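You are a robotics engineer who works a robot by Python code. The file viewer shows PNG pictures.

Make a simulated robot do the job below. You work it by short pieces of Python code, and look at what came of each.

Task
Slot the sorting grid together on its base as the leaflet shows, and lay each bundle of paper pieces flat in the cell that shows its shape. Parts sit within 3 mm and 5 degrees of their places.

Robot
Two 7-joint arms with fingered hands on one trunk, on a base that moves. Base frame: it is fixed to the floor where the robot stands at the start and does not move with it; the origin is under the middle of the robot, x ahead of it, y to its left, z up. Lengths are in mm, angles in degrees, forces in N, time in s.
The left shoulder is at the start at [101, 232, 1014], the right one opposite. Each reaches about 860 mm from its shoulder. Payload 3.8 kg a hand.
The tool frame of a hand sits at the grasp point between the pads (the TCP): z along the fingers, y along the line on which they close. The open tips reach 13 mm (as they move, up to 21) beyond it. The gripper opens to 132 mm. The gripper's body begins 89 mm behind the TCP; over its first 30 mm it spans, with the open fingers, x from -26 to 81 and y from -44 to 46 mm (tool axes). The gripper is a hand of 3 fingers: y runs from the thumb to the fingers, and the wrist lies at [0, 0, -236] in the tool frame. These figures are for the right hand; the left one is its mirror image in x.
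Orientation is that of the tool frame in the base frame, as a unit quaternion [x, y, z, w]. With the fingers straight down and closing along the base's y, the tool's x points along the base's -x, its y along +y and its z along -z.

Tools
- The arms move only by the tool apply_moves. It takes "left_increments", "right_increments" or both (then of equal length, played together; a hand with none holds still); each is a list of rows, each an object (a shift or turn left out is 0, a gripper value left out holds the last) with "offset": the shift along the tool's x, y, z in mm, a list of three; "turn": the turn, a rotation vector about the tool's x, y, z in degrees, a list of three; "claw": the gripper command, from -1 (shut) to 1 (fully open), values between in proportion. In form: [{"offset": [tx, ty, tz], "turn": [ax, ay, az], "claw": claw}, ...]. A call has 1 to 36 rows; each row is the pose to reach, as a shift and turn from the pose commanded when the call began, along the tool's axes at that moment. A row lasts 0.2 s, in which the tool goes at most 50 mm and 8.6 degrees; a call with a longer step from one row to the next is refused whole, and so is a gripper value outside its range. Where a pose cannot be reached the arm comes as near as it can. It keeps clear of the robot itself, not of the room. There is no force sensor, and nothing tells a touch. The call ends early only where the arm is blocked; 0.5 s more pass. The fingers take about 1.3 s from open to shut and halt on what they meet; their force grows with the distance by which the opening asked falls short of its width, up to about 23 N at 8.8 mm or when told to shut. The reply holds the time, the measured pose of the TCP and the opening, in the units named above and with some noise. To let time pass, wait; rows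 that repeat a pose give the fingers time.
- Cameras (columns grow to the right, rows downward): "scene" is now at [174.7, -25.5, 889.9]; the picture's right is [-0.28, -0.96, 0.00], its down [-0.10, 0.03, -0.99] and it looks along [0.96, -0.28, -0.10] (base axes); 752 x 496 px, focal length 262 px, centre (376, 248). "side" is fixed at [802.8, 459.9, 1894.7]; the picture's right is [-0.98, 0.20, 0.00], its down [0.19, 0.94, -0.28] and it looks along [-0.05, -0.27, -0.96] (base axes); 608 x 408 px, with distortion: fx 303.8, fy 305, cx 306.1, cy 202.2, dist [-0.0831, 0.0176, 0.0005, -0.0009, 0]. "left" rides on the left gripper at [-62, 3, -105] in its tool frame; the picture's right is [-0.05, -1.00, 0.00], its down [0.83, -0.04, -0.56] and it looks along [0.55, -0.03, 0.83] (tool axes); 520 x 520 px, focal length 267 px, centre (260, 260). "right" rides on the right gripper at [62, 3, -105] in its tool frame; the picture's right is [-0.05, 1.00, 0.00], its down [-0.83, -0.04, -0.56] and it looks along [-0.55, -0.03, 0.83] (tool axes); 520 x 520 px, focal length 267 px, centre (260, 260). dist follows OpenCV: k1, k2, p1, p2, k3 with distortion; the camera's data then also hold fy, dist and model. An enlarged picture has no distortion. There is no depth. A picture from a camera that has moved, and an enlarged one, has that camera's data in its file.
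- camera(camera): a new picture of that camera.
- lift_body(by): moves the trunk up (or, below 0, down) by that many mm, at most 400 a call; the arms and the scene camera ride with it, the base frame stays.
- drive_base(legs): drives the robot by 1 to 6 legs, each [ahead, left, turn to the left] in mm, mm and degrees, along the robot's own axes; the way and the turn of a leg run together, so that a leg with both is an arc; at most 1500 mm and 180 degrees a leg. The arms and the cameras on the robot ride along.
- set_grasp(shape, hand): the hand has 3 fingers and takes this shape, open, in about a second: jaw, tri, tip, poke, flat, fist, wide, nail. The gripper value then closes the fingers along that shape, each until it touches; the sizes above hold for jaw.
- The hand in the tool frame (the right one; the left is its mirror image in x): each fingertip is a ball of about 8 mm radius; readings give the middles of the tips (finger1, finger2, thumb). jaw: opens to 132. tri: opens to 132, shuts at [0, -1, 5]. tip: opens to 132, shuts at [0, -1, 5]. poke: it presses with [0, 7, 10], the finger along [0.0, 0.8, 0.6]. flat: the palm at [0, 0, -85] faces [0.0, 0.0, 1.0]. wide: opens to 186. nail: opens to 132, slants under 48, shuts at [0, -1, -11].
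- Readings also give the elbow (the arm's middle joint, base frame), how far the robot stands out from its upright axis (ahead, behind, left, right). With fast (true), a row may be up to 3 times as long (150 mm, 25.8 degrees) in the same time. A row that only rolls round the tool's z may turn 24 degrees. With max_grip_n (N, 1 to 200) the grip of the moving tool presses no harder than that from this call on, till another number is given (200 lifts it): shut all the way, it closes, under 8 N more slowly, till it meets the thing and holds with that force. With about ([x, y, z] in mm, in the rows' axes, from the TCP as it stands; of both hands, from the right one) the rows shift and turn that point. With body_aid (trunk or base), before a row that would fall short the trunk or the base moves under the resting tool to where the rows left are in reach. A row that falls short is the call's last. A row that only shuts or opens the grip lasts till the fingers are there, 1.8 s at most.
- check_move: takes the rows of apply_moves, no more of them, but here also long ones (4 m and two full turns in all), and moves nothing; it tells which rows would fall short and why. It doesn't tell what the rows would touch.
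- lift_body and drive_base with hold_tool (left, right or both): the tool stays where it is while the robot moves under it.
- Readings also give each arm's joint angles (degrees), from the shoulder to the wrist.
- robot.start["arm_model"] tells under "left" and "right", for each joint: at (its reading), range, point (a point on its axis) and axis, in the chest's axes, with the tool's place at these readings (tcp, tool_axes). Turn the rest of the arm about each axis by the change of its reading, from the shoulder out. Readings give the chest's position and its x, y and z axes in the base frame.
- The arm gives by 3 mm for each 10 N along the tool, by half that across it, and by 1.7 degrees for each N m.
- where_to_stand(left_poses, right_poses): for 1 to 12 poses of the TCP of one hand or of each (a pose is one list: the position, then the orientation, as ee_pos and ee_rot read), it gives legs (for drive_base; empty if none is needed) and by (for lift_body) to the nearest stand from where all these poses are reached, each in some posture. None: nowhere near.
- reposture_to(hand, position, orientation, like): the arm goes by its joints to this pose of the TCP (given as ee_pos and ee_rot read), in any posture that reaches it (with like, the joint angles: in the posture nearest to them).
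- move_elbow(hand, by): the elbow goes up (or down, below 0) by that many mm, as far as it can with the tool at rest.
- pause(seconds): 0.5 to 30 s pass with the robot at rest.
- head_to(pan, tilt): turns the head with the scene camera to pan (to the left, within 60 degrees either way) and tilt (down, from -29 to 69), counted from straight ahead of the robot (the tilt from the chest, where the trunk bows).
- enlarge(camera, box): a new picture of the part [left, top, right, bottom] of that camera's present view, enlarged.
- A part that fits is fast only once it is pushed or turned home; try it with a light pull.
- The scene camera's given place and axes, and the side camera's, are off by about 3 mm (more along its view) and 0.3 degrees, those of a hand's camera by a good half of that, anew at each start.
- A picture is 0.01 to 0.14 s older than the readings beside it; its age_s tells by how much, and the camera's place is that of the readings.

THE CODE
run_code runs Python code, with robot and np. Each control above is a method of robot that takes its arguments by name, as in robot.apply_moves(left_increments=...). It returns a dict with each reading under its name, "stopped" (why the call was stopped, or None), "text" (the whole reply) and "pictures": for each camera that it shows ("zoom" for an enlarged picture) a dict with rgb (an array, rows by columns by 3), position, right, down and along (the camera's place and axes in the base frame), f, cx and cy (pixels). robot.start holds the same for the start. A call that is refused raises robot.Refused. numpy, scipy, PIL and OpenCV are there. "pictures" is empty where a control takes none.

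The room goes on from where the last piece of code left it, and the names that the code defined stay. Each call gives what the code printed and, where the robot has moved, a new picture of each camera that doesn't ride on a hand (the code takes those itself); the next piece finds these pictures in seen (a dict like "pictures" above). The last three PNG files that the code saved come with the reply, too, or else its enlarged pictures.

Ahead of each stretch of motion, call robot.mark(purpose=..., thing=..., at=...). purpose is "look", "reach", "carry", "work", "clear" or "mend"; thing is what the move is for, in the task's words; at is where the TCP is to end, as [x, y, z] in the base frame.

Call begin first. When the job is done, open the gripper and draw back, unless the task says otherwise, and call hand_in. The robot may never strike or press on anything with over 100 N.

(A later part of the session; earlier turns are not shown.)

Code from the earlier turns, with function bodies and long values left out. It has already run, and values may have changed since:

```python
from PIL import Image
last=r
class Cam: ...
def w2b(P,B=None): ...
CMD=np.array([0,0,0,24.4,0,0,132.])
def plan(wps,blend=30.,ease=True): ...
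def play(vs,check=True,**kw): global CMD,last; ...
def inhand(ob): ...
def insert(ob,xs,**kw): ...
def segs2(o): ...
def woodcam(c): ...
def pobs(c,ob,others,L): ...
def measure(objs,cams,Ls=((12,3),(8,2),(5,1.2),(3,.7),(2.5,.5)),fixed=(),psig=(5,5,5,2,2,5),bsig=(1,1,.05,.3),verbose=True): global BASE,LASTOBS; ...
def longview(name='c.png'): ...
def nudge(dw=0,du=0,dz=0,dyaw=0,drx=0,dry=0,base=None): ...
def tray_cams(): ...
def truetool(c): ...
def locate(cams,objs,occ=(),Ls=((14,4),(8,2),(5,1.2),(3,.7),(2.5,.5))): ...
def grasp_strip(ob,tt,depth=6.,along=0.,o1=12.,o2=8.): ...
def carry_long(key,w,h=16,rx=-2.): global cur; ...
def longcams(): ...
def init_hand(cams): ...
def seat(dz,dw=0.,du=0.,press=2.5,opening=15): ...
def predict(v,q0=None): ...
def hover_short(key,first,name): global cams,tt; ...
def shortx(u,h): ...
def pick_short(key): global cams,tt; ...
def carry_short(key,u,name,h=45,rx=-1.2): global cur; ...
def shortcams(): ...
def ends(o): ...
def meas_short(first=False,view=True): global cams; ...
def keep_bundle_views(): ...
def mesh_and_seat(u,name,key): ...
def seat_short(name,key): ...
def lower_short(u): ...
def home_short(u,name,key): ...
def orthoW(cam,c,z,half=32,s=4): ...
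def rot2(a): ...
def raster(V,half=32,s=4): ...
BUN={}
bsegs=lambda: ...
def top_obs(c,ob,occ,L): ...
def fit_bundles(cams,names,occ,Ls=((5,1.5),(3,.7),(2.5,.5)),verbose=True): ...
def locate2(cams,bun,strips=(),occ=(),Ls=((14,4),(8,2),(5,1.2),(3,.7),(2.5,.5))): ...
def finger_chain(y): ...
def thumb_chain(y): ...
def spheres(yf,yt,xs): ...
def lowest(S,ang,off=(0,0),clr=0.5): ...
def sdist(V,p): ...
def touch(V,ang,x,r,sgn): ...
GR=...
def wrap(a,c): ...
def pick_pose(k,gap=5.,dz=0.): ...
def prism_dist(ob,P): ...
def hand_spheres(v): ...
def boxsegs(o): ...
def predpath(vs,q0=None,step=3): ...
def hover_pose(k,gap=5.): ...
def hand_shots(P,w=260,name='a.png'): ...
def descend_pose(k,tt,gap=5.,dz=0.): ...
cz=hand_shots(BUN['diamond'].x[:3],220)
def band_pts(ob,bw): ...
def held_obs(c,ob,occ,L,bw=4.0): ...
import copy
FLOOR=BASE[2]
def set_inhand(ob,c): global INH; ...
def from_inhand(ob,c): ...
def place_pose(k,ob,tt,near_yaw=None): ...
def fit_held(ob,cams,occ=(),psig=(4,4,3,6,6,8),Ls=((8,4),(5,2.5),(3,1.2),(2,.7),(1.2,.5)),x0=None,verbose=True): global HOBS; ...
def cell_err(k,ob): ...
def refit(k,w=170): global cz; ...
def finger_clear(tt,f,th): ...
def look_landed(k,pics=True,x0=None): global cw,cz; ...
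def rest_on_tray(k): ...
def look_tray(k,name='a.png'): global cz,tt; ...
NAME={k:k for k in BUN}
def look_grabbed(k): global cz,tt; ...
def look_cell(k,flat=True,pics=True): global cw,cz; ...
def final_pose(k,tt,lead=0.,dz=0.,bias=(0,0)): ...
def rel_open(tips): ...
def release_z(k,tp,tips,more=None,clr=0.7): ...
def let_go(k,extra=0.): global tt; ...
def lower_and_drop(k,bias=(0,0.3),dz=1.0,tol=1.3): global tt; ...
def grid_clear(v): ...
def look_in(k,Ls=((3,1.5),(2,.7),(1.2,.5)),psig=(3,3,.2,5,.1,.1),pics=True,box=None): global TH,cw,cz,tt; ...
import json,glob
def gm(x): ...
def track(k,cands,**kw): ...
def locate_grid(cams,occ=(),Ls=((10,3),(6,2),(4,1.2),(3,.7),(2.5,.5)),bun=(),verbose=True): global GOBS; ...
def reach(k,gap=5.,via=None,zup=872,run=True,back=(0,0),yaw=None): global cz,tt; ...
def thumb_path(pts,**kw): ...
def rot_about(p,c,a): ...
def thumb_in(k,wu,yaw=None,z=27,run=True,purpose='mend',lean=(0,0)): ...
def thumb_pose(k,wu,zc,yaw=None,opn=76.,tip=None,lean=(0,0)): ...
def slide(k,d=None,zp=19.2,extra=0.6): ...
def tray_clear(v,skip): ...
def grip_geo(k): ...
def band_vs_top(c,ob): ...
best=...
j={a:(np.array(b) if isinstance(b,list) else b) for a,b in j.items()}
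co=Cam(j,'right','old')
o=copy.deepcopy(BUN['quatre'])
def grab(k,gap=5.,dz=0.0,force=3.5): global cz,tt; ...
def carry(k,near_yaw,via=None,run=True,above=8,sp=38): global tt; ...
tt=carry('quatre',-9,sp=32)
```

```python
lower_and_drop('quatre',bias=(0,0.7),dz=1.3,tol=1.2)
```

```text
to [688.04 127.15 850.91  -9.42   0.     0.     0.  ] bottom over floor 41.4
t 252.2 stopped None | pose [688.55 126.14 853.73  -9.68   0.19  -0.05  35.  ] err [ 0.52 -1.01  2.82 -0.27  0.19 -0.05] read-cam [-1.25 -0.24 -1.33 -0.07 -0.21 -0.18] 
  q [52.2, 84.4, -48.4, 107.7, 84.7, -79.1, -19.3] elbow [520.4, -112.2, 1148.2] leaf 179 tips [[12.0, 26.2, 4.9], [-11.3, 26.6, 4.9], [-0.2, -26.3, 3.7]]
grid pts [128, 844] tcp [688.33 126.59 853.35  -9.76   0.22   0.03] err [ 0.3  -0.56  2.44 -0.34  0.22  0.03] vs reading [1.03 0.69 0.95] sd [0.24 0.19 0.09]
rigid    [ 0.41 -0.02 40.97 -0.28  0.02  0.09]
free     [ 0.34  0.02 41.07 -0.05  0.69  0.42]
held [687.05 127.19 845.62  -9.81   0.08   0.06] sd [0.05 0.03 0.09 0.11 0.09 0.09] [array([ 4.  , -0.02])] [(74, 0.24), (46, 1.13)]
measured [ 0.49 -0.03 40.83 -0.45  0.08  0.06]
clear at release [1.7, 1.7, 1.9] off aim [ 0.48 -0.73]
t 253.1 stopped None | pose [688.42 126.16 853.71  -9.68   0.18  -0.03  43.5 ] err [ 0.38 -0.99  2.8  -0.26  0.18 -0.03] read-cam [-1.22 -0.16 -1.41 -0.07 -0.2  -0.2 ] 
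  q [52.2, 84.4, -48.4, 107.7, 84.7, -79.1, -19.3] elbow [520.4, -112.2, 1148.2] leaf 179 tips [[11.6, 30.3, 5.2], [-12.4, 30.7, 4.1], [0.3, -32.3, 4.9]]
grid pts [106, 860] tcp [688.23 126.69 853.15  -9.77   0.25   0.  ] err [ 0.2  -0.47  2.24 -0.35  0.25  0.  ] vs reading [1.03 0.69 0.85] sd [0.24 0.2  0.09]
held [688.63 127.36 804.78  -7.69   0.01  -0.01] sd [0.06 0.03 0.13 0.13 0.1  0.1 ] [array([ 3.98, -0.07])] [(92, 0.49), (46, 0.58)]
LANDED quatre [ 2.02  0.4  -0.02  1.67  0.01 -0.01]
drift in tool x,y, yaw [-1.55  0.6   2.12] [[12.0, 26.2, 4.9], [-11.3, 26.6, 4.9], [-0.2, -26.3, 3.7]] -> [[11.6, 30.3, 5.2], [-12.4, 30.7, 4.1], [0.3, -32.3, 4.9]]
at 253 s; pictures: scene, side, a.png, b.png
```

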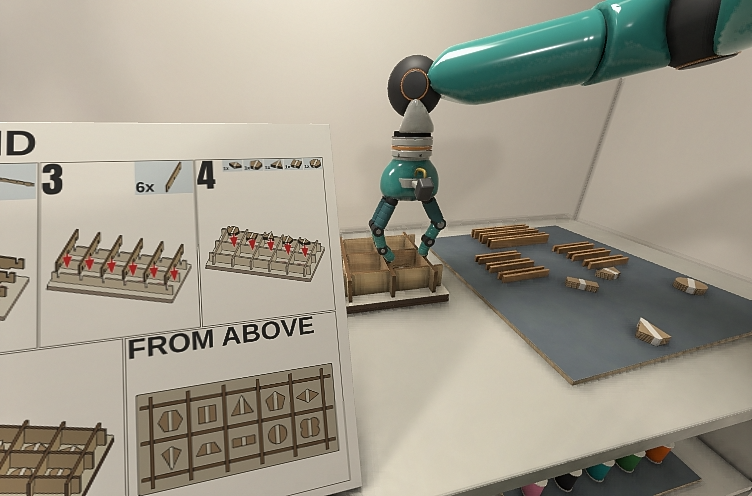

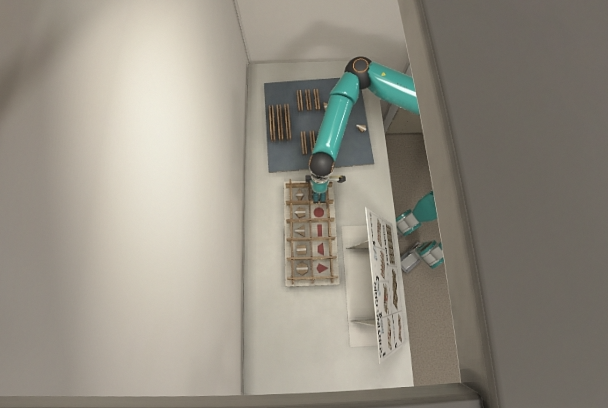

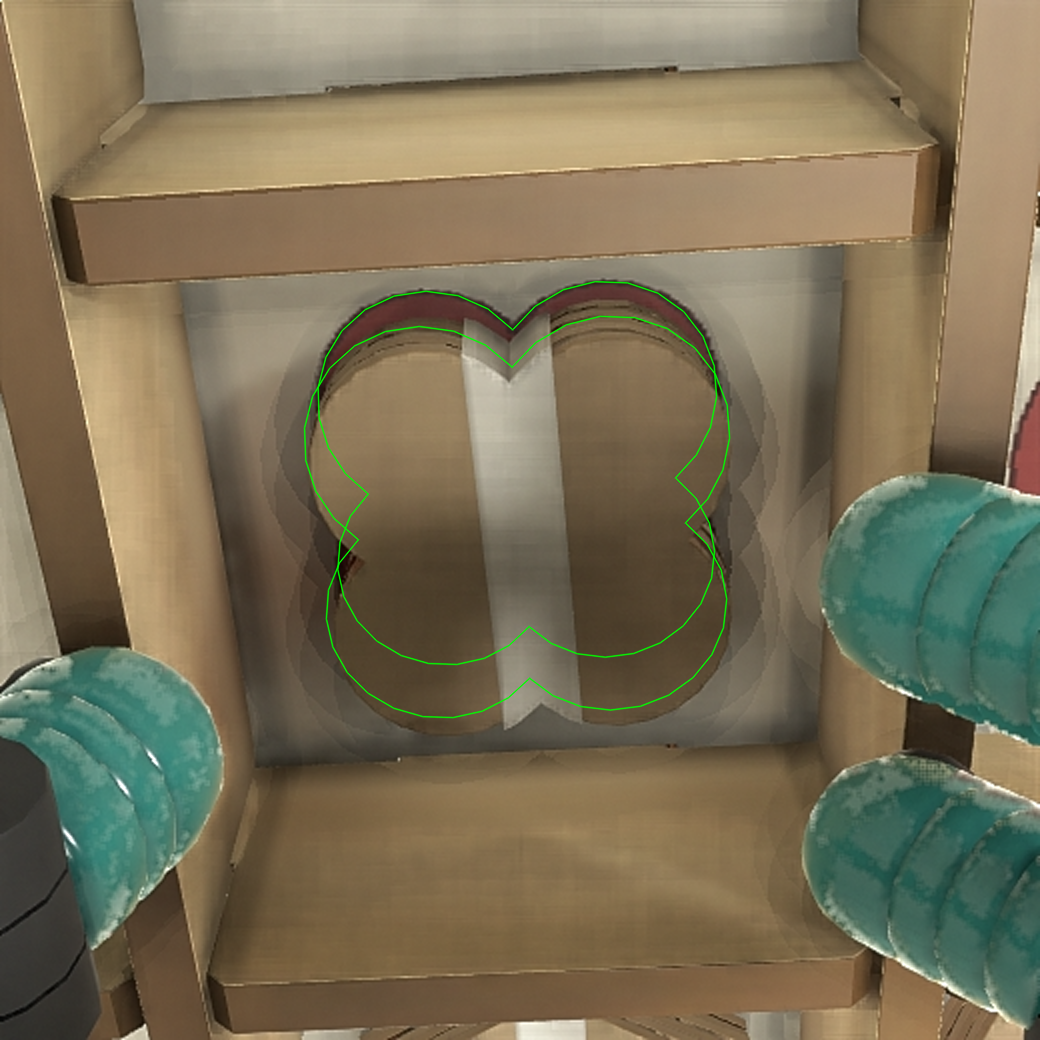

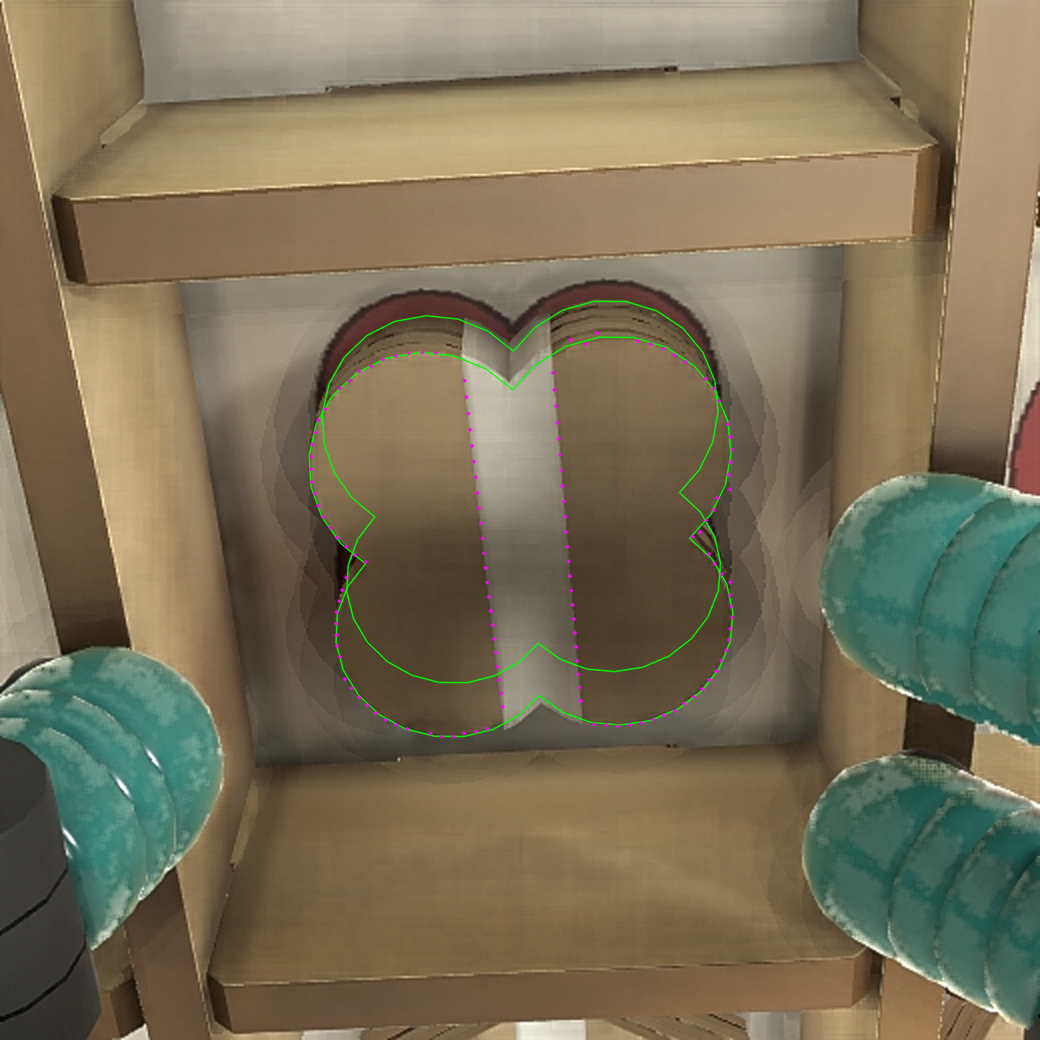

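```python
print(tray_clear(pick_pose('circle'),'circle'))
tt=reach('circle'); print(pick_pose('circle'))
```

```text
{'trapezoid': 59.4, 'rect': 136.9, 'kite': 175.1, 'rails': 42.2}
15 rows [ 492.18 -327.57  822.   -100.      0.      0.     45.11]
clear of the grid 7.8
t 256.6 stopped None | pose [ 493.43 -327.42  823.44  -99.96   -0.06   -0.25   44.1 ] err [ 1.25  0.15  1.44  0.04 -0.06 -0.25] read-cam [1.17 1.62 0.26 0.14 0.04 0.08] 
  q [59.2, 123.6, -124.6, 86.8, 154.3, -34.4, -35.5] elbow [369.8, -179.9, 1286.9] leaf 361 tips [[11.6, 30.3, 5.2], [-12.4, 30.7, 4.1], [0.3, -32.3, 4.9]]
located 67 pts; tcp [ 493.41 -327.39  823.58  -99.88   -0.07   -0.23] err [ 1.23  0.18  1.58  0.12 -0.07 -0.23] vs reading [-1.19 -1.59 -0.12] sd [0.31 0.26 0.12]
held [ 493.84 -328.62  795.07  113.83   -0.     -0.  ] sd [0.03 0.04 0.05 0.19 0.05 0.05] [array([ 3.98, -0.05])] [(82, 0.12), (46, 0.05)]
refit by [ 0.01 -0.   -0.01 -2.17]
[ 492.49 -328.33  802.65 -102.17    0.      0.     45.11]
at 257 s; pictures: scene, side, a.png
```

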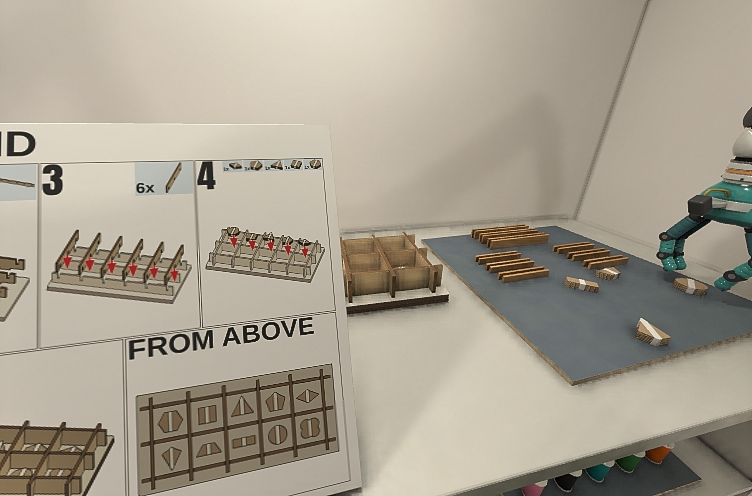

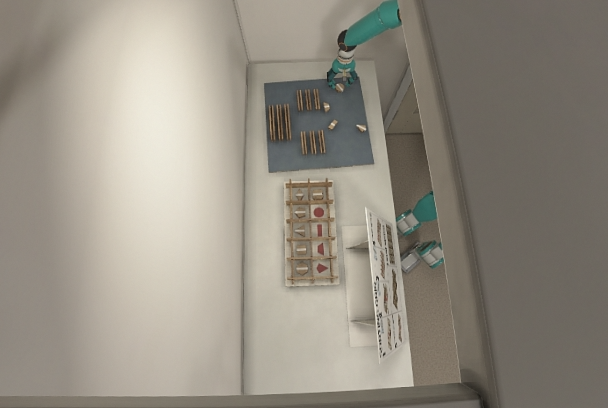

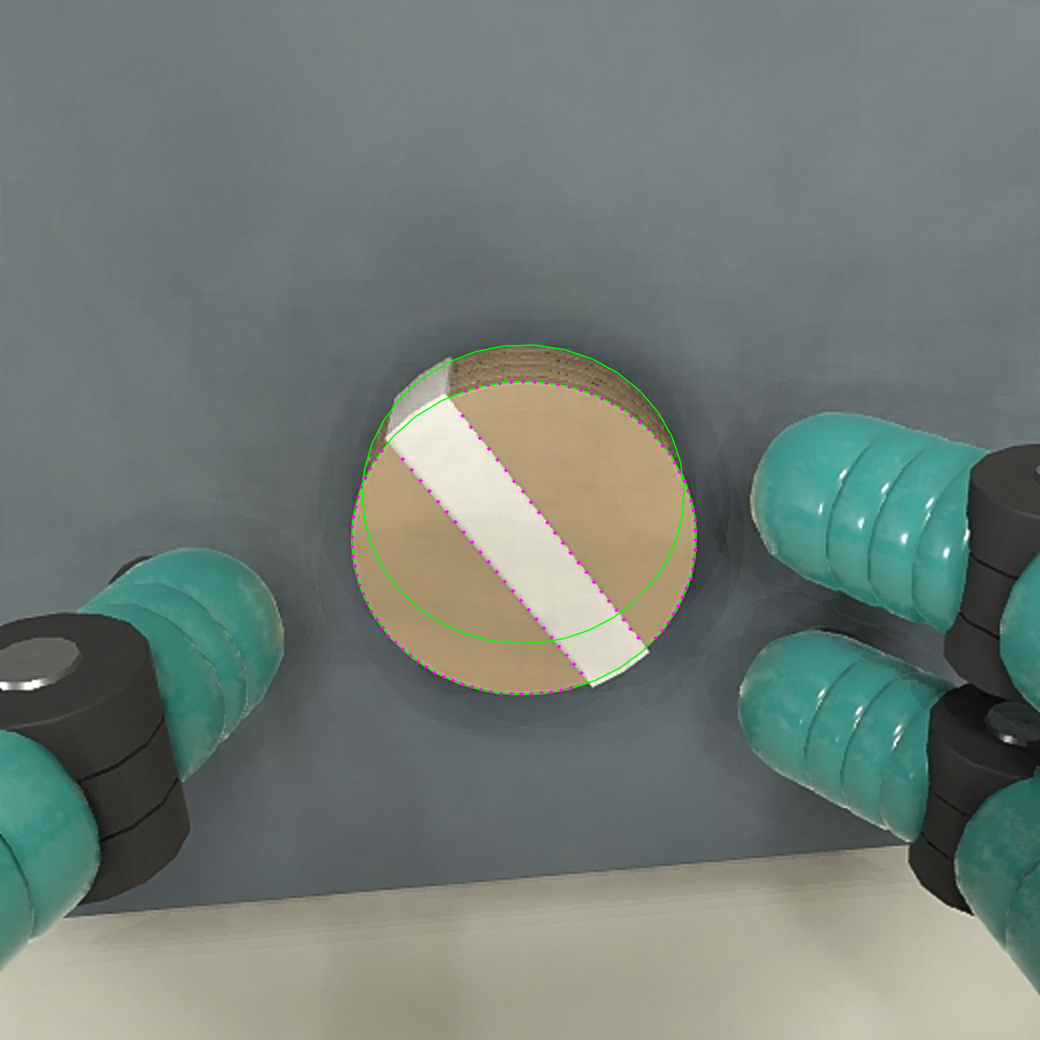

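```python
def descend_pose(k,tt,gap=5.,dz=0.):
    tg=pick_pose(k,gap,dz); v=CMD.copy(); v[:3]+=tg[:3]-tt[:3]; v[3]+=wrap(tg[3]-tt[3],0); return v
GR['circle']=(tt[3]+90-BUN['circle'].x[3],False)
tt=grab('circle')
```

```text
t 257.4 stopped None | pose [ 491.02 -330.24  803.82  -99.92   -0.07   -0.14   44.1 ] err [-0.22 -1.68  2.75  0.07 -0.07 -0.14] read-cam [ 0.58  1.54  0.28  0.11 -0.11 -0.01] 
  q [61.6, 120.2, -130.1, 84.7, 159.7, -32.3, -39.8] elbow [382.3, -178.5, 1275.2] leaf 360 tips [[11.6, 30.3, 5.2], [-12.4, 30.7, 4.1], [0.3, -32.3, 4.9]]
located 62 pts; tcp [ 492.3  -330.2   803.7   -99.91   -0.07   -0.17] err [ 1.05 -1.63  2.63  0.09 -0.07 -0.17] vs reading [ 0.7 -1.5 -0.4] sd [0.3  0.29 0.14]
held [ 493.84 -328.64  795.04  113.82   -0.01   -0.01] sd [0.03 0.04 0.05 0.17 0.05 0.05] [array([ 4.  , -0.06])] [(82, 0.17), (46, 0.06)]
refit by [-0.   -0.02 -0.03 -0.01]
short of the pick pose by [ 0.18  1.79 -1.05]
t 258.5 stopped None | pose [ 491.57 -327.61  803.3   -99.94    0.11   -0.21   30.9 ] err [ 0.15 -0.84  3.29  0.06  0.11 -0.21] read-cam [-0.27  0.01 -2.1   0.12  0.03 -0.13] 
  q [61.4, 120.1, -129.8, 85.0, 159.3, -32.1, -39.3] elbow [382.3, -178.5, 1275.2] leaf 360 tips [[12.4, 24.2, 5.8], [-12.0, 24.2, 5.4], [-0.5, -24.4, 5.2]]
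located 0 pts; tcp [ 491.37 -327.6   801.73  -99.94    0.11   -0.21] err [-0.05 -0.83  1.71  0.06  0.11 -0.21] vs reading [ 0.07 -0.    0.53] sd [1.3 1.3 1.3]
held [ 491.9  -327.18  793.6   113.47    0.09   -0.31] sd [0.06 0.15 0.25 0.2  0.32 0.33] [array([ 4.  , -0.06])] [(51, 0.12), (46, 0.05)]
held [ 491.95 -327.09  793.81  113.54   -0.08   -0.09] sd [0.04 0.07 0.13 0.17 0.09 0.1 ] [array([ 3.99, -0.06])] [(51, 0.18), (46, 0.05)]
moved by [-1.88  1.55 -1.24 -0.29]
at 258 s; pictures: scene, side, b.png, a.png
```

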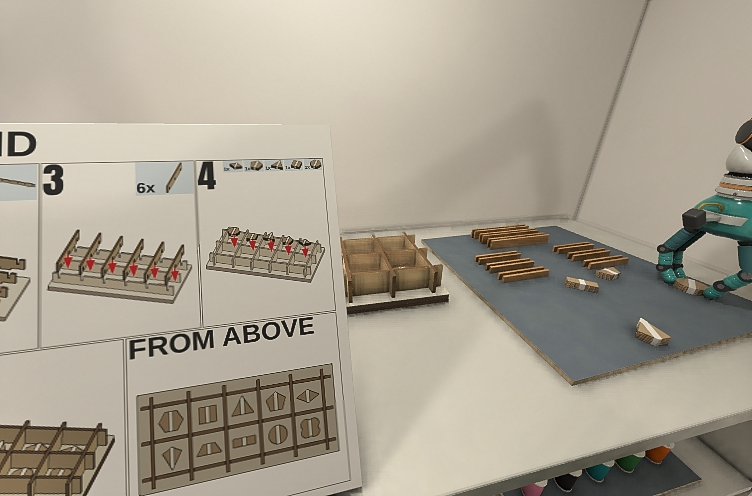

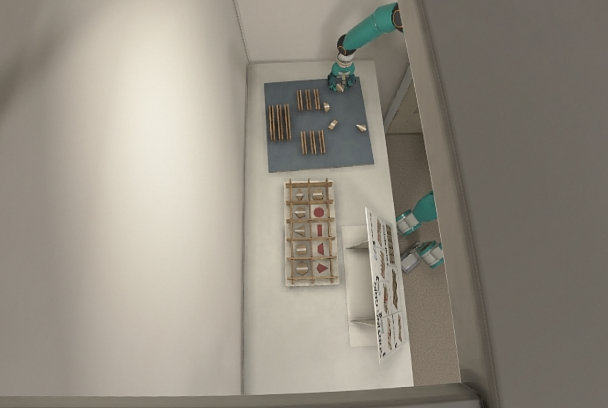

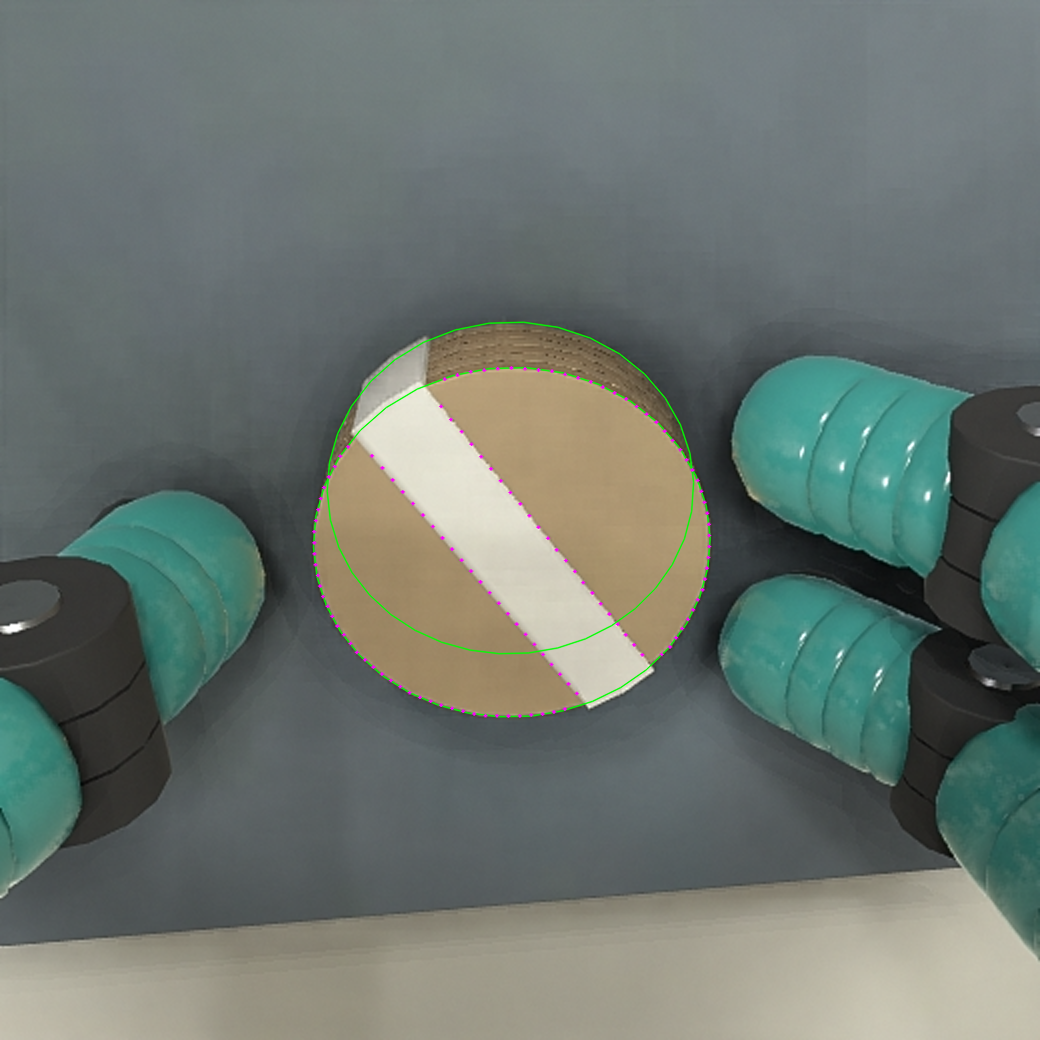

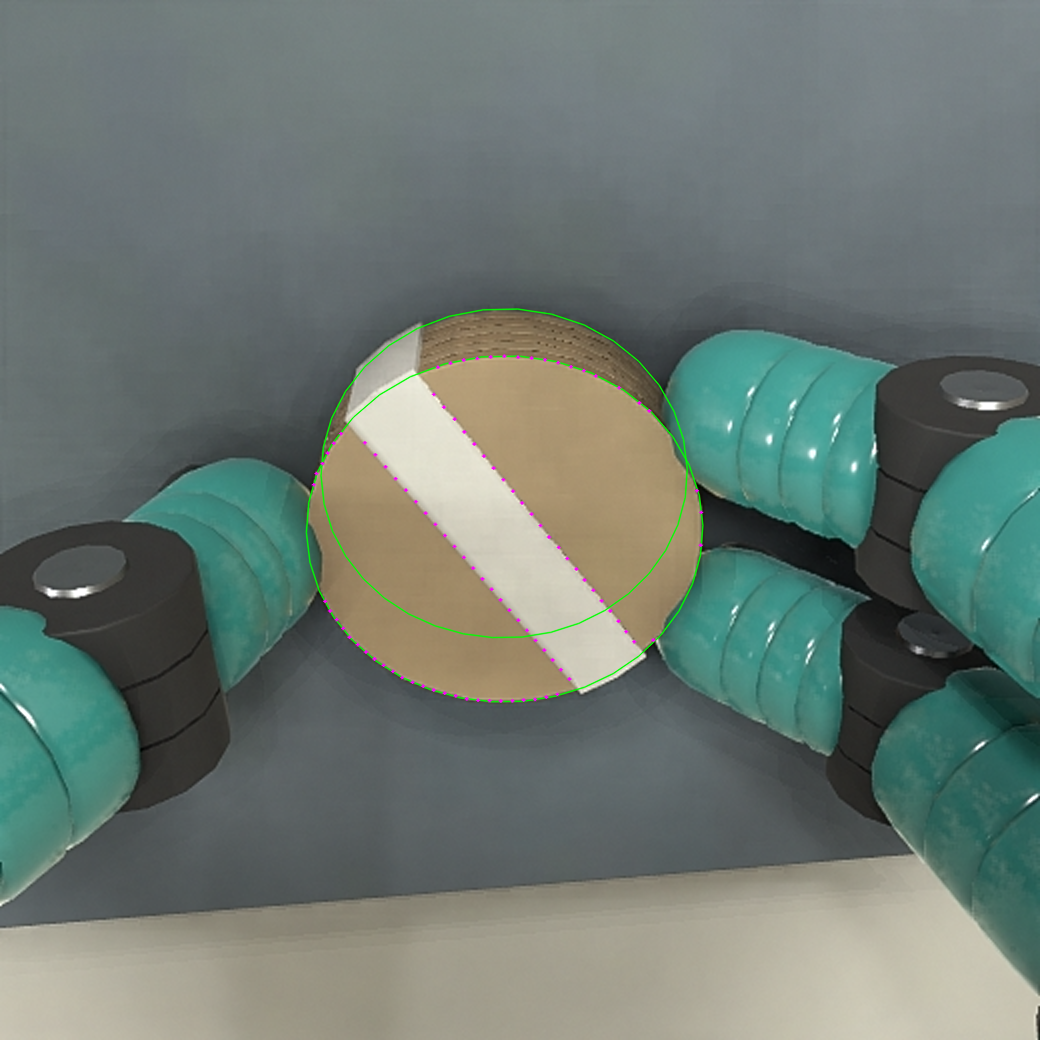

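```python
tt=carry('circle',-43)
```

```text
[697.74 193.62 801.73 -42.83   0.11  -0.21] release tcp z 852.3 bottom over floor 39.5
20 rows
least height over the walls 18.7
t 262.9 stopped None | pose [698.22 194.16 860.53 -43.03   0.11   0.05  31.1 ] err [ 0.18 -0.36  2.27 -0.2   0.11  0.05] read-cam [-1.12  2.04 -0.63 -0.04 -0.01 -0.09] 
  q [64.5, 75.7, -56.0, 104.1, 83.8, -83.1, 20.4] elbow [557.4, -66.0, 1136.6] leaf 144 tips [[12.5, 24.6, 4.6], [-12.0, 24.2, 5.4], [0.2, -24.2, 3.8]]
grid pts [147, 1052] tcp [697.85 194.05 859.97 -43.18   0.16   0.19] err [-0.19 -0.47  1.71 -0.35  0.16  0.19] vs reading [ 0.75 -2.15  0.07] sd [0.2  0.18 0.08]
rigid    [-0.    0.47 47.26 -0.35 -0.25 -0.45]
free     [ 0.93  1.11 46.78 -0.61  0.6  -0.27]
held [698.67 195.5  851.91 170.11   0.02  -0.04] sd [0.04 0.05 0.11 0.13 0.09 0.09] [array([ 4.06, -0.01])] [(49, 0.25), (46, 0.05)]
measured [ 0.84  1.27 47.12 -0.54  0.02 -0.04]
at 263 s; pictures: scene, side, a.png, b.png
```

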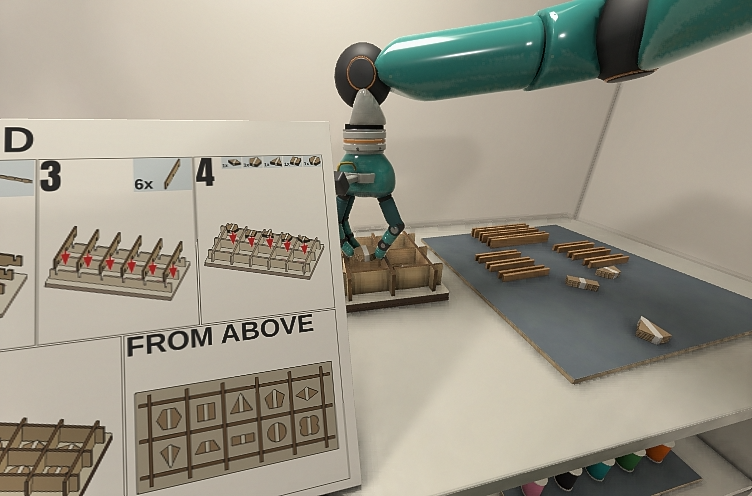

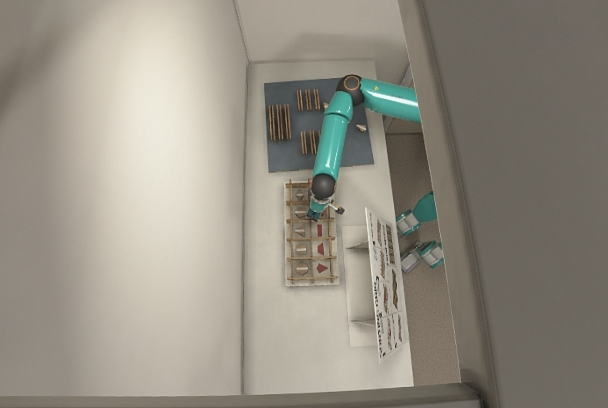

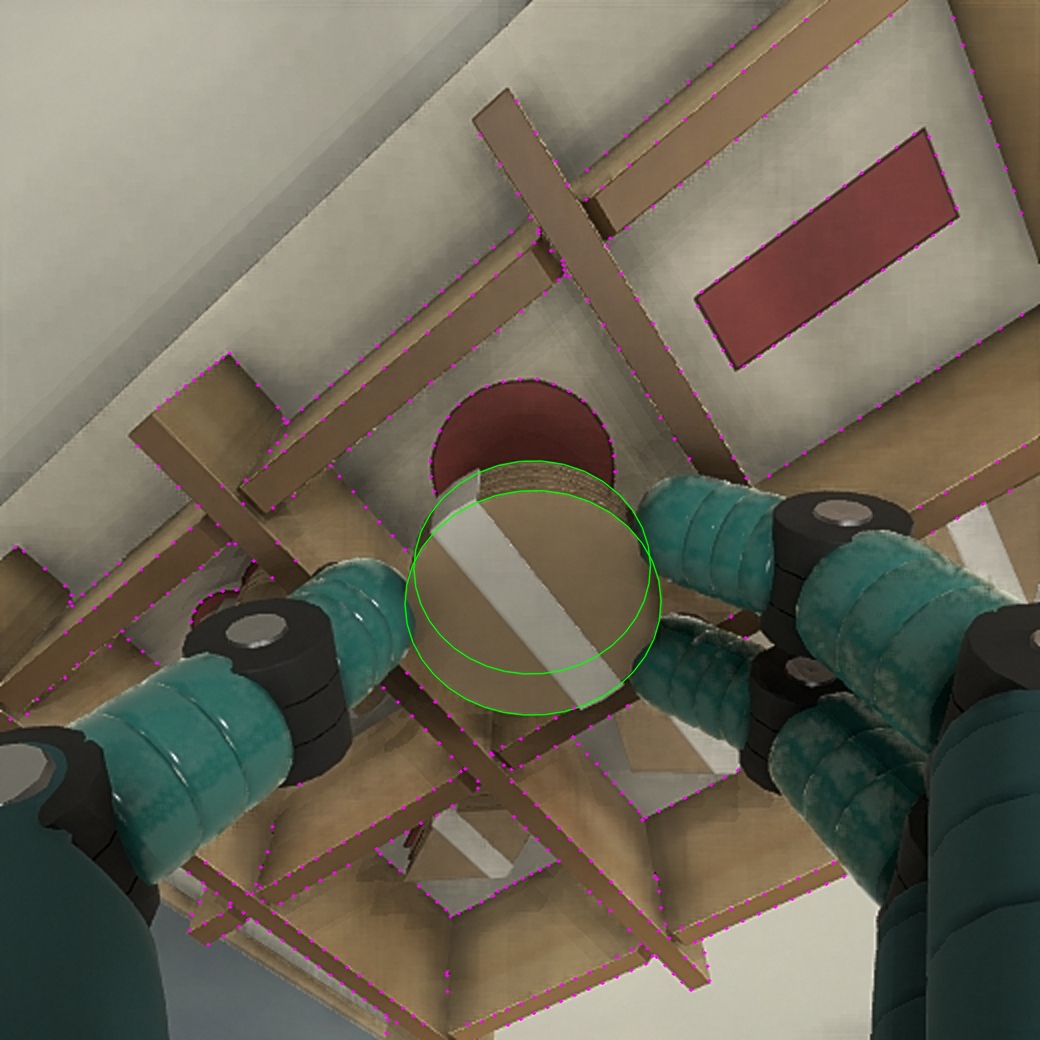

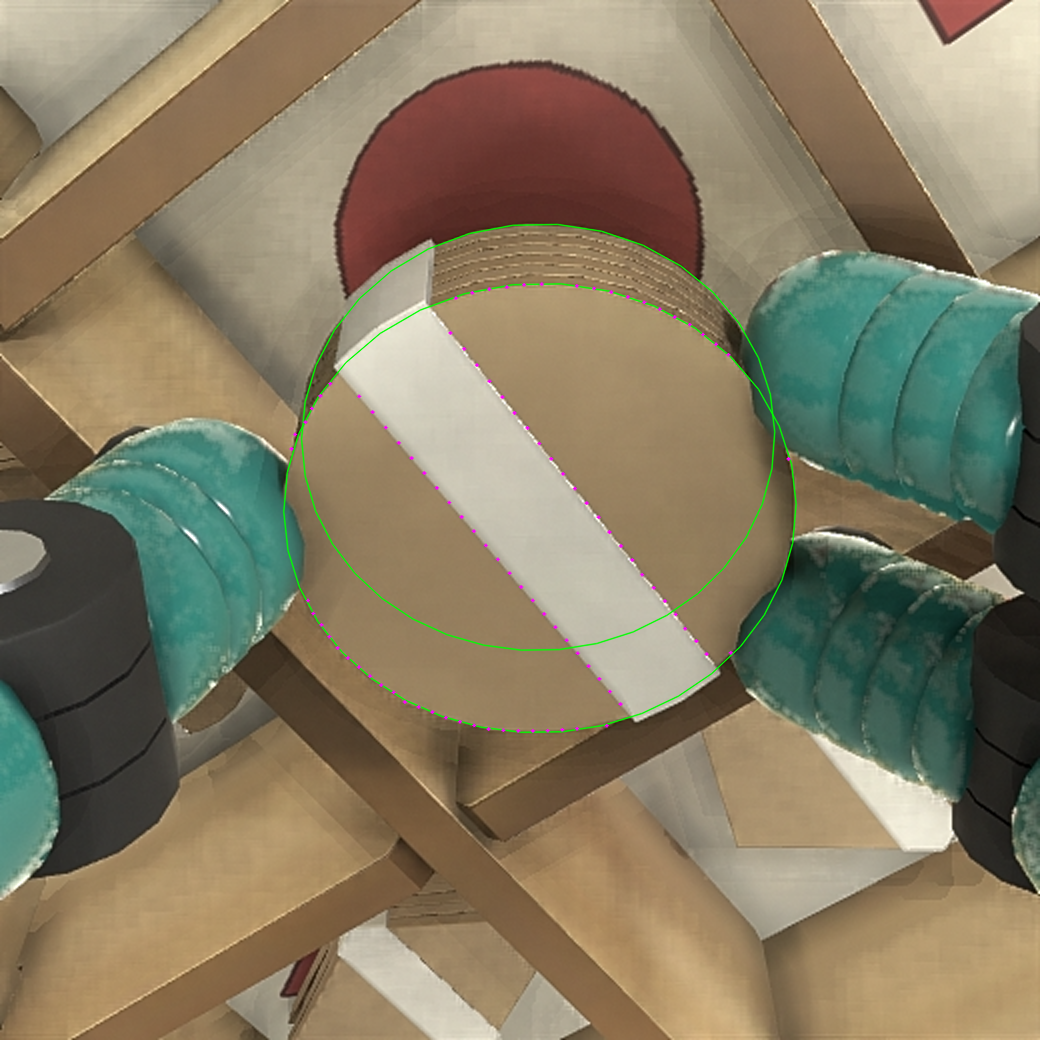

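```python
lower_and_drop('circle',bias=(0,0.3),dz=1.3,tol=1.1)
```

```text
to [697.22 193.62 851.79 -42.29   0.     0.     0.  ] bottom over floor 40.6
t 263.6 stopped None | pose [698.95 194.18 854.22 -42.28   0.     0.05  31.  ] err [1.73 0.56 2.43 0.01 0.   0.05] read-cam [-1.95  0.12 -1.22 -0.06 -0.   -0.05] 
  q [63.8, 75.5, -56.2, 104.0, 83.2, -82.4, 19.5] elbow [555.3, -68.0, 1131.7] leaf 142 tips [[12.3, 23.8, 5.1], [-12.0, 24.2, 5.4], [0.2, -24.2, 3.8]]
grid pts [144, 999] tcp [697.59 193.32 853.34 -42.33   0.05   0.16] err [ 0.37 -0.3   1.55 -0.04  0.05  0.16] vs reading [ 0.59 -0.98  0.34] sd [0.18 0.17 0.07]
rigid    [ 0.69  0.52 40.49  0.31 -0.06  0.05]
free     [ 0.73  0.3  40.22  0.15  0.51 -0.42]
held [698.4  194.67 845.19 170.91   0.02  -0.06] sd [0.04 0.05 0.11 0.13 0.09 0.09] [array([ 4.07, -0.01])] [(50, 0.25), (46, 0.05)]
measured [ 0.71  0.4  40.39  0.27  0.02 -0.06]
clear at release [1.7, 3.2, 2.9] off aim [0.54 0.15]
t 264.6 stopped None | pose [698.9  194.25 854.41 -42.31   0.01   0.05  38.6 ] err [ 1.68  0.63  2.62 -0.02  0.01  0.05] read-cam [-2.    0.05 -1.21 -0.03  0.09 -0.09] 
  q [63.8, 75.5, -56.2, 104.0, 83.2, -82.4, 19.5] elbow [555.3, -68.0, 1131.7] leaf 142 tips [[11.9, 28.7, 5.3], [-11.4, 28.4, 5.8], [0.3, -28.5, 5.2]]
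grid pts [96, 1018] tcp [697.77 193.46 853.14 -42.3    0.09   0.12] err [ 0.55 -0.16  1.35 -0.    0.09  0.12] vs reading [ 0.87 -0.84 -0.06] sd [0.18 0.19 0.09]
held [697.84 195.18 804.85 170.21  -0.01  -0.01] sd [0.05 0.05 0.14 0.16 0.1  0.1 ] [array([3.96, 0.1 ])] [(64, 0.4), (46, 0.07)]
LANDED circle [ 0.08  0.82  0.06 -0.43 -0.01 -0.01]
drift in tool x,y, yaw [ 0.64  0.04 -0.7 ] [[12.3, 23.8, 5.1], [-12.0, 24.2, 5.4], [0.2, -24.2, 3.8]] -> [[11.9, 28.7, 5.3], [-11.4, 28.4, 5.8], [0.3, -28.5, 5.2]]
at 265 s; pictures: scene, side, a.png, b.png
```

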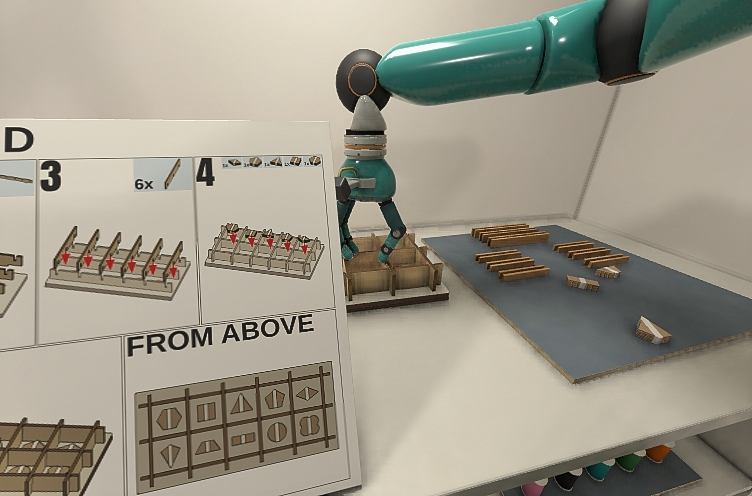

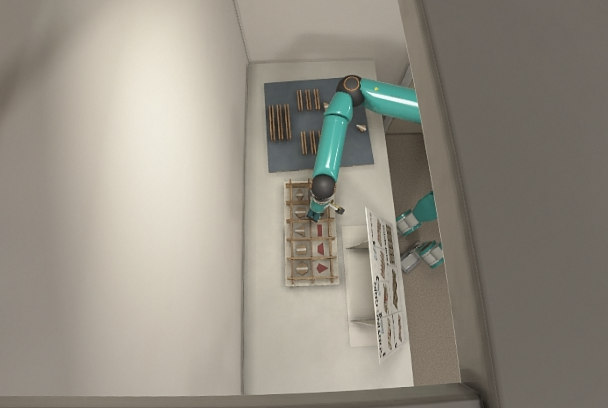

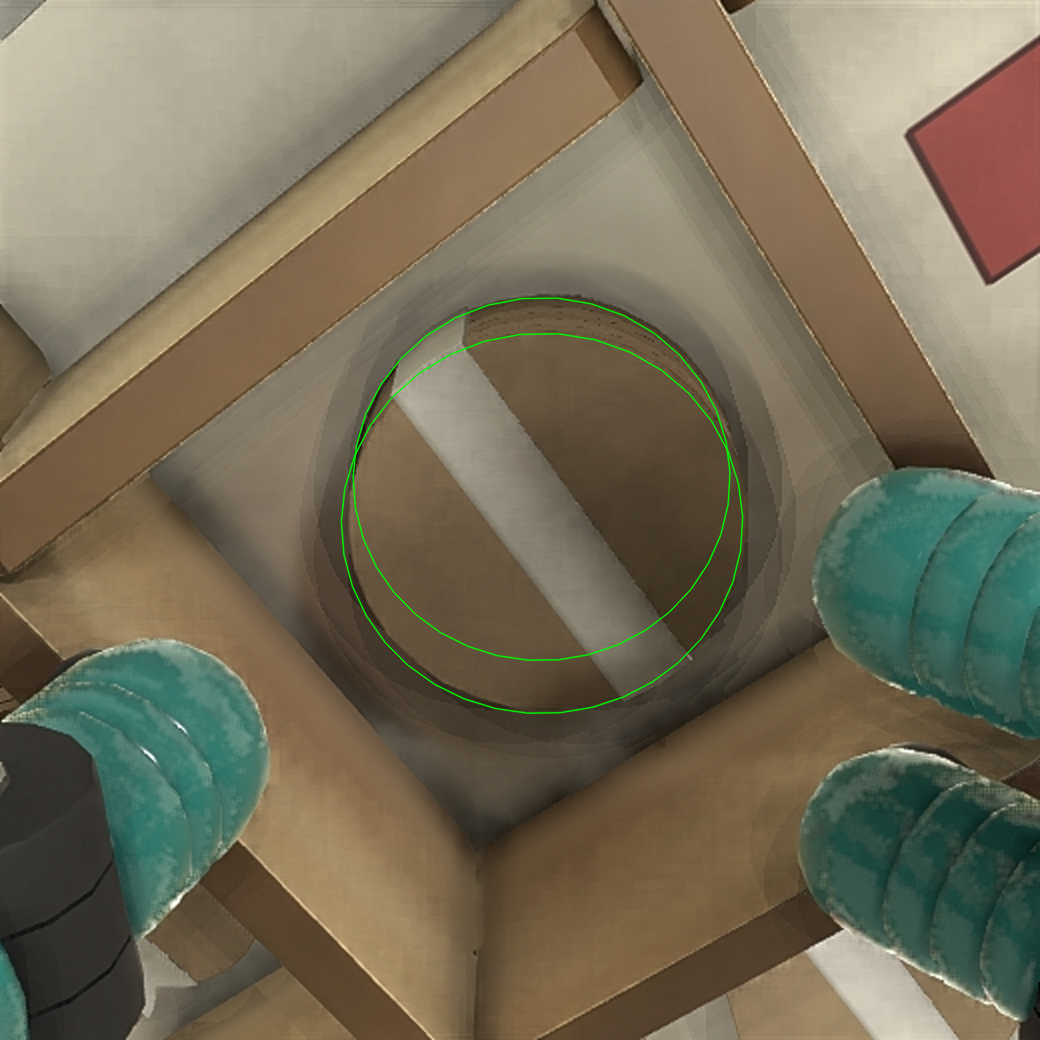

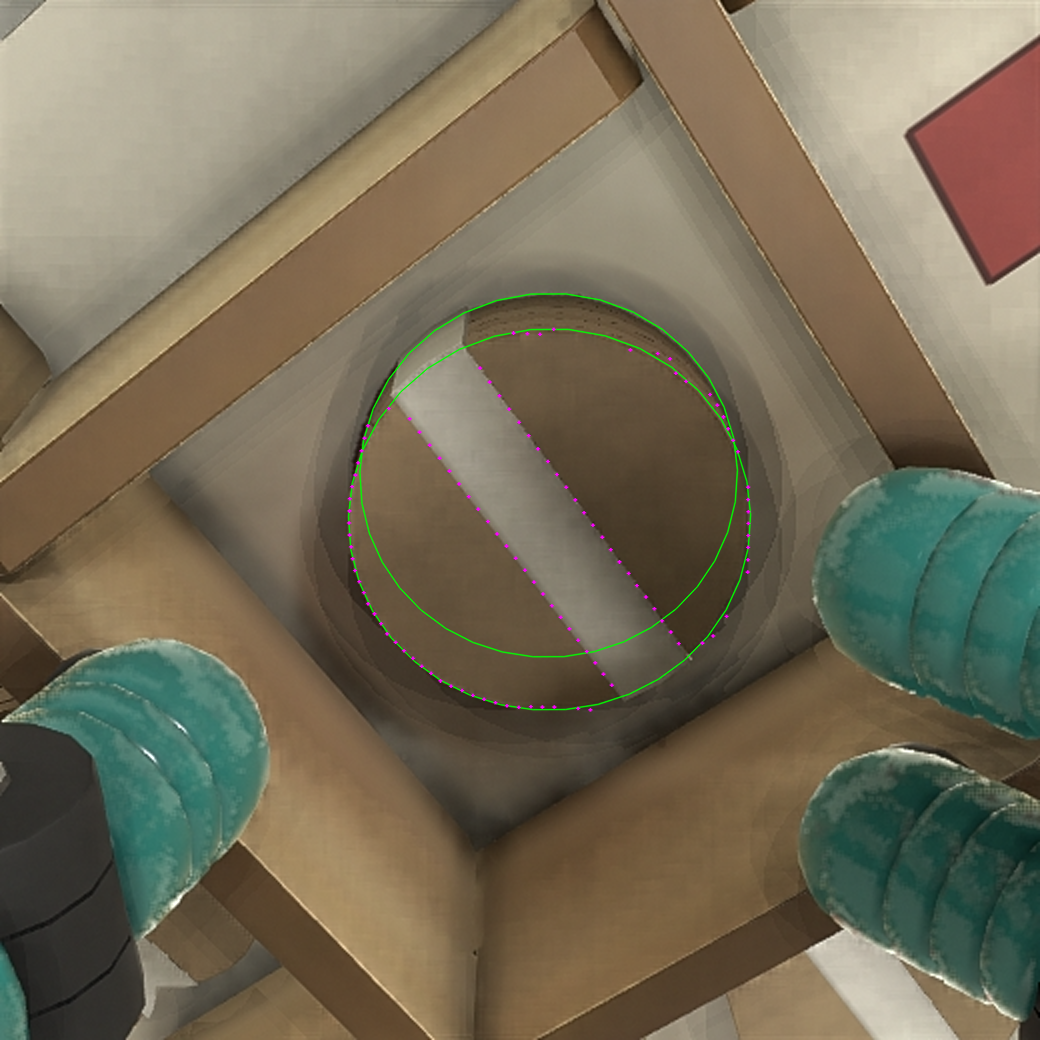

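```python
print(tray_clear(pick_pose('rect'),'rect'))
tt=reach('rect'); print(pick_pose('rect'))
```

```text
{'trapezoid': 21.6, 'kite': 64.9, 'rails': 23.0}
16 rows [ 563.76 -155.85  822.   -138.55    0.      0.     26.  ]
clear of the grid 8.4
t 268.2 stopped None | pose [ 561.7  -154.98  825.23 -138.49    0.08    0.13   25.6 ] err [-2.05  0.88  3.23  0.06  0.08  0.13] read-cam [ 2.3   0.88  0.07  0.08 -0.01  0.01] 
  q [35.5, 123.8, -81.6, 111.8, 116.5, -30.9, 58.7] elbow [395.5, -160.0, 1309.0] leaf 366 tips [[11.9, 20.9, 4.1], [-11.6, 21.6, 5.4], [-0.5, -22.1, 4.5]]
located 64 pts; tcp [ 563.58 -156.35  824.94 -138.37    0.03    0.05] err [-0.17 -0.5   2.94  0.18  0.03  0.05] vs reading [-0.42 -2.25 -0.36] sd [0.34 0.37 0.26]
held [ 564.06 -156.64  794.97  131.46   -0.01   -0.  ] sd [0.04 0.04 0.05 0.11 0.05 0.05] [array([ 3.98, -0.09])] [(74, 0.16), (18, 0.27)]
refit by [0.   0.01 0.   0.01]
[ 564.06 -156.64  802.65 -138.54    0.      0.     26.  ]
at 268 s; pictures: scene, side, a.png
```

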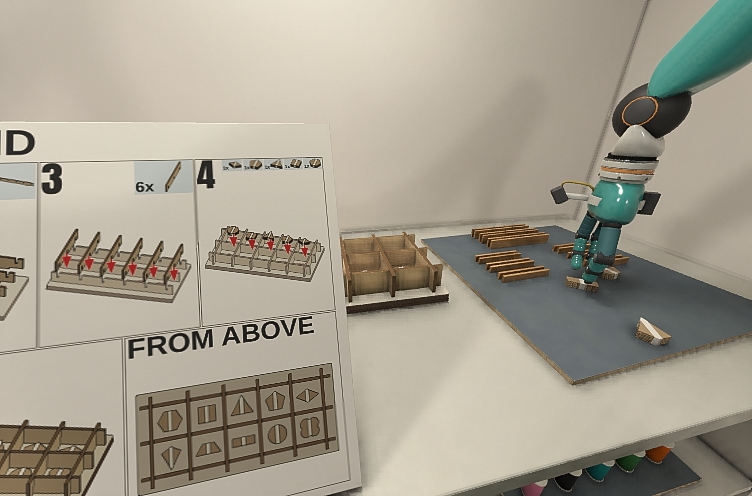

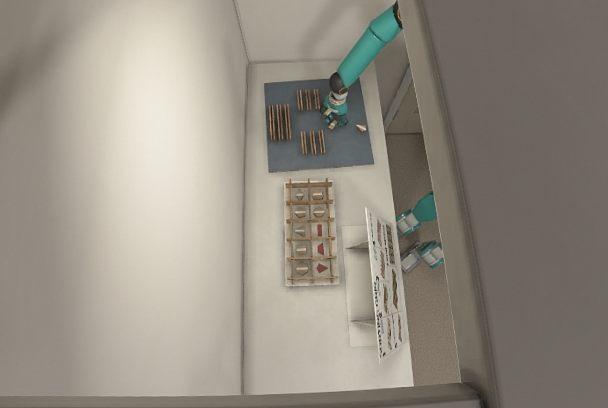

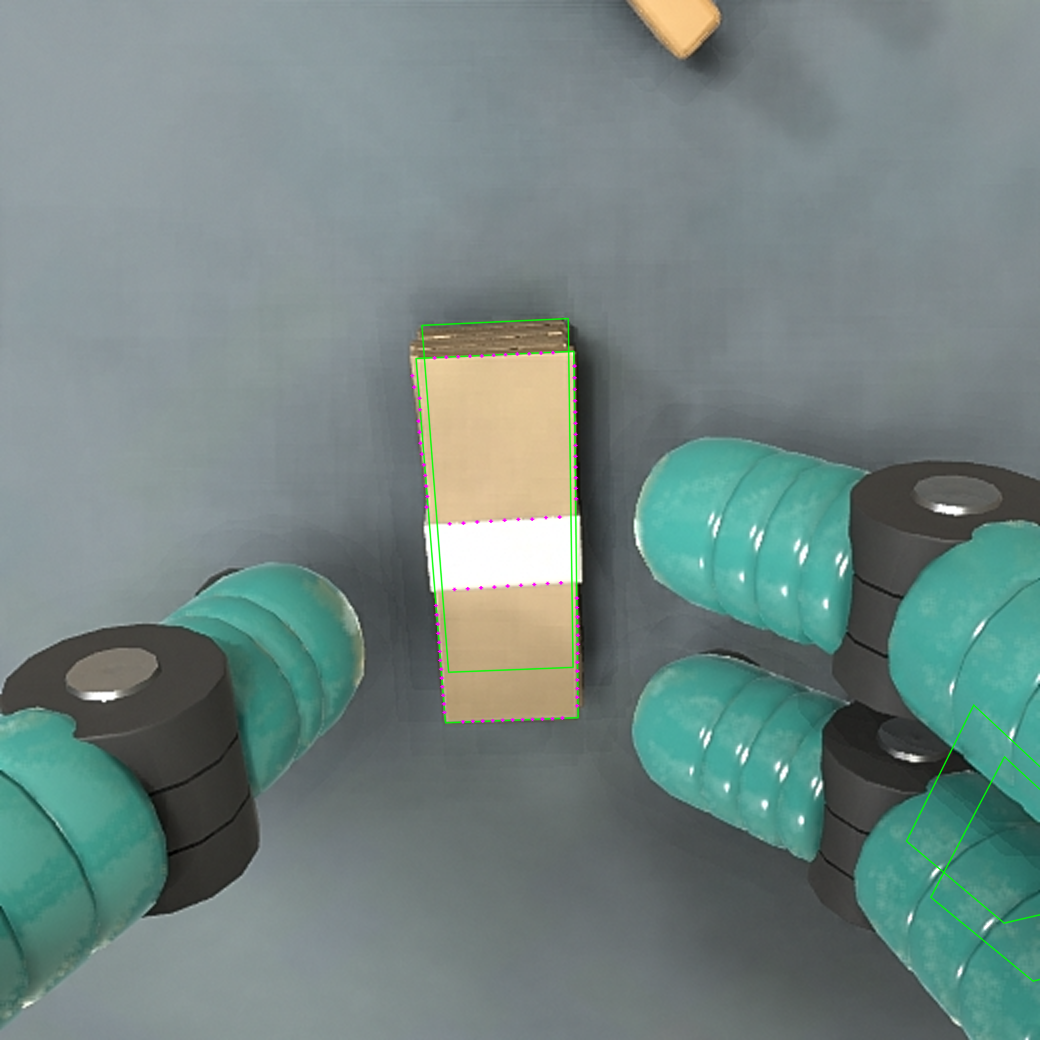

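```python
tt=grab('rect',force=3.0)
```

```text
t 269.1 stopped None | pose [ 562.16 -156.15  803.3  -138.36    0.07    0.25   25.7 ] err [-2.07 -0.01  3.6   0.36  0.07  0.25] read-cam [ 2.04  1.05  0.1   0.05 -0.01 -0.11] 
  q [34.0, 120.4, -81.9, 110.1, 114.2, -28.8, 60.6] elbow [406.0, -160.9, 1295.5] leaf 366 tips [[11.9, 20.9, 4.1], [-11.6, 21.6, 5.4], [-0.5, -22.1, 4.5]]
located 60 pts; tcp [ 564.19 -157.01  802.64 -138.32    0.04    0.18] err [-0.04 -0.87  2.94  0.4   0.04  0.18] vs reading [-0.01 -1.91 -0.76] sd [0.29 0.31 0.24]
held [ 564.06 -156.64  794.97  131.48   -0.02   -0.01] sd [0.04 0.03 0.05 0.09 0.05 0.05] [array([ 3.97, -0.11])] [(71, 0.18), (18, 0.29)]
refit by [-0.    0.01  0.    0.02]
short of the pick pose by [-0.13  0.38  0.01]
t 269.8 stopped None | pose [ 562.28 -156.42  804.32 -138.42    0.15    0.14   10.  ] err [-1.95 -0.28  4.62  0.3   0.15  0.14] read-cam [ 1.52  1.72 -0.42  0.11 -0.08  0.  ] 
  q [34.1, 120.5, -81.9, 110.2, 114.2, -28.9, 60.5] elbow [406.0, -160.9, 1295.5] leaf 366 tips [[12.0, 15.4, 5.9], [-12.3, 15.0, 5.3], [-0.1, -14.6, 4.9]]
located 5 pts; tcp [ 563.76 -156.62  803.42 -138.37    0.1     0.14] err [-0.47 -0.48  3.72  0.35  0.1   0.14] vs reading [-0.04 -1.92 -0.48] sd [0.86 0.55 1.08]
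held [ 564.17 -156.3   795.54  130.82   -0.46   -0.98] sd [0.21 0.15 0.42 0.1  0.42 0.65] [array([ 3.97, -0.14])] [(52, 0.18), (18, 0.21)]
held [ 563.99 -156.52  795.07  130.9    -0.02   -0.02] sd [0.07 0.05 0.15 0.11 0.09 0.1 ] [array([ 3.97, -0.1 ])] [(51, 0.09), (18, 0.34)]
moved by [-0.06  0.12  0.1  -0.58]
at 270 s; pictures: scene, side, b.png, a.png
```

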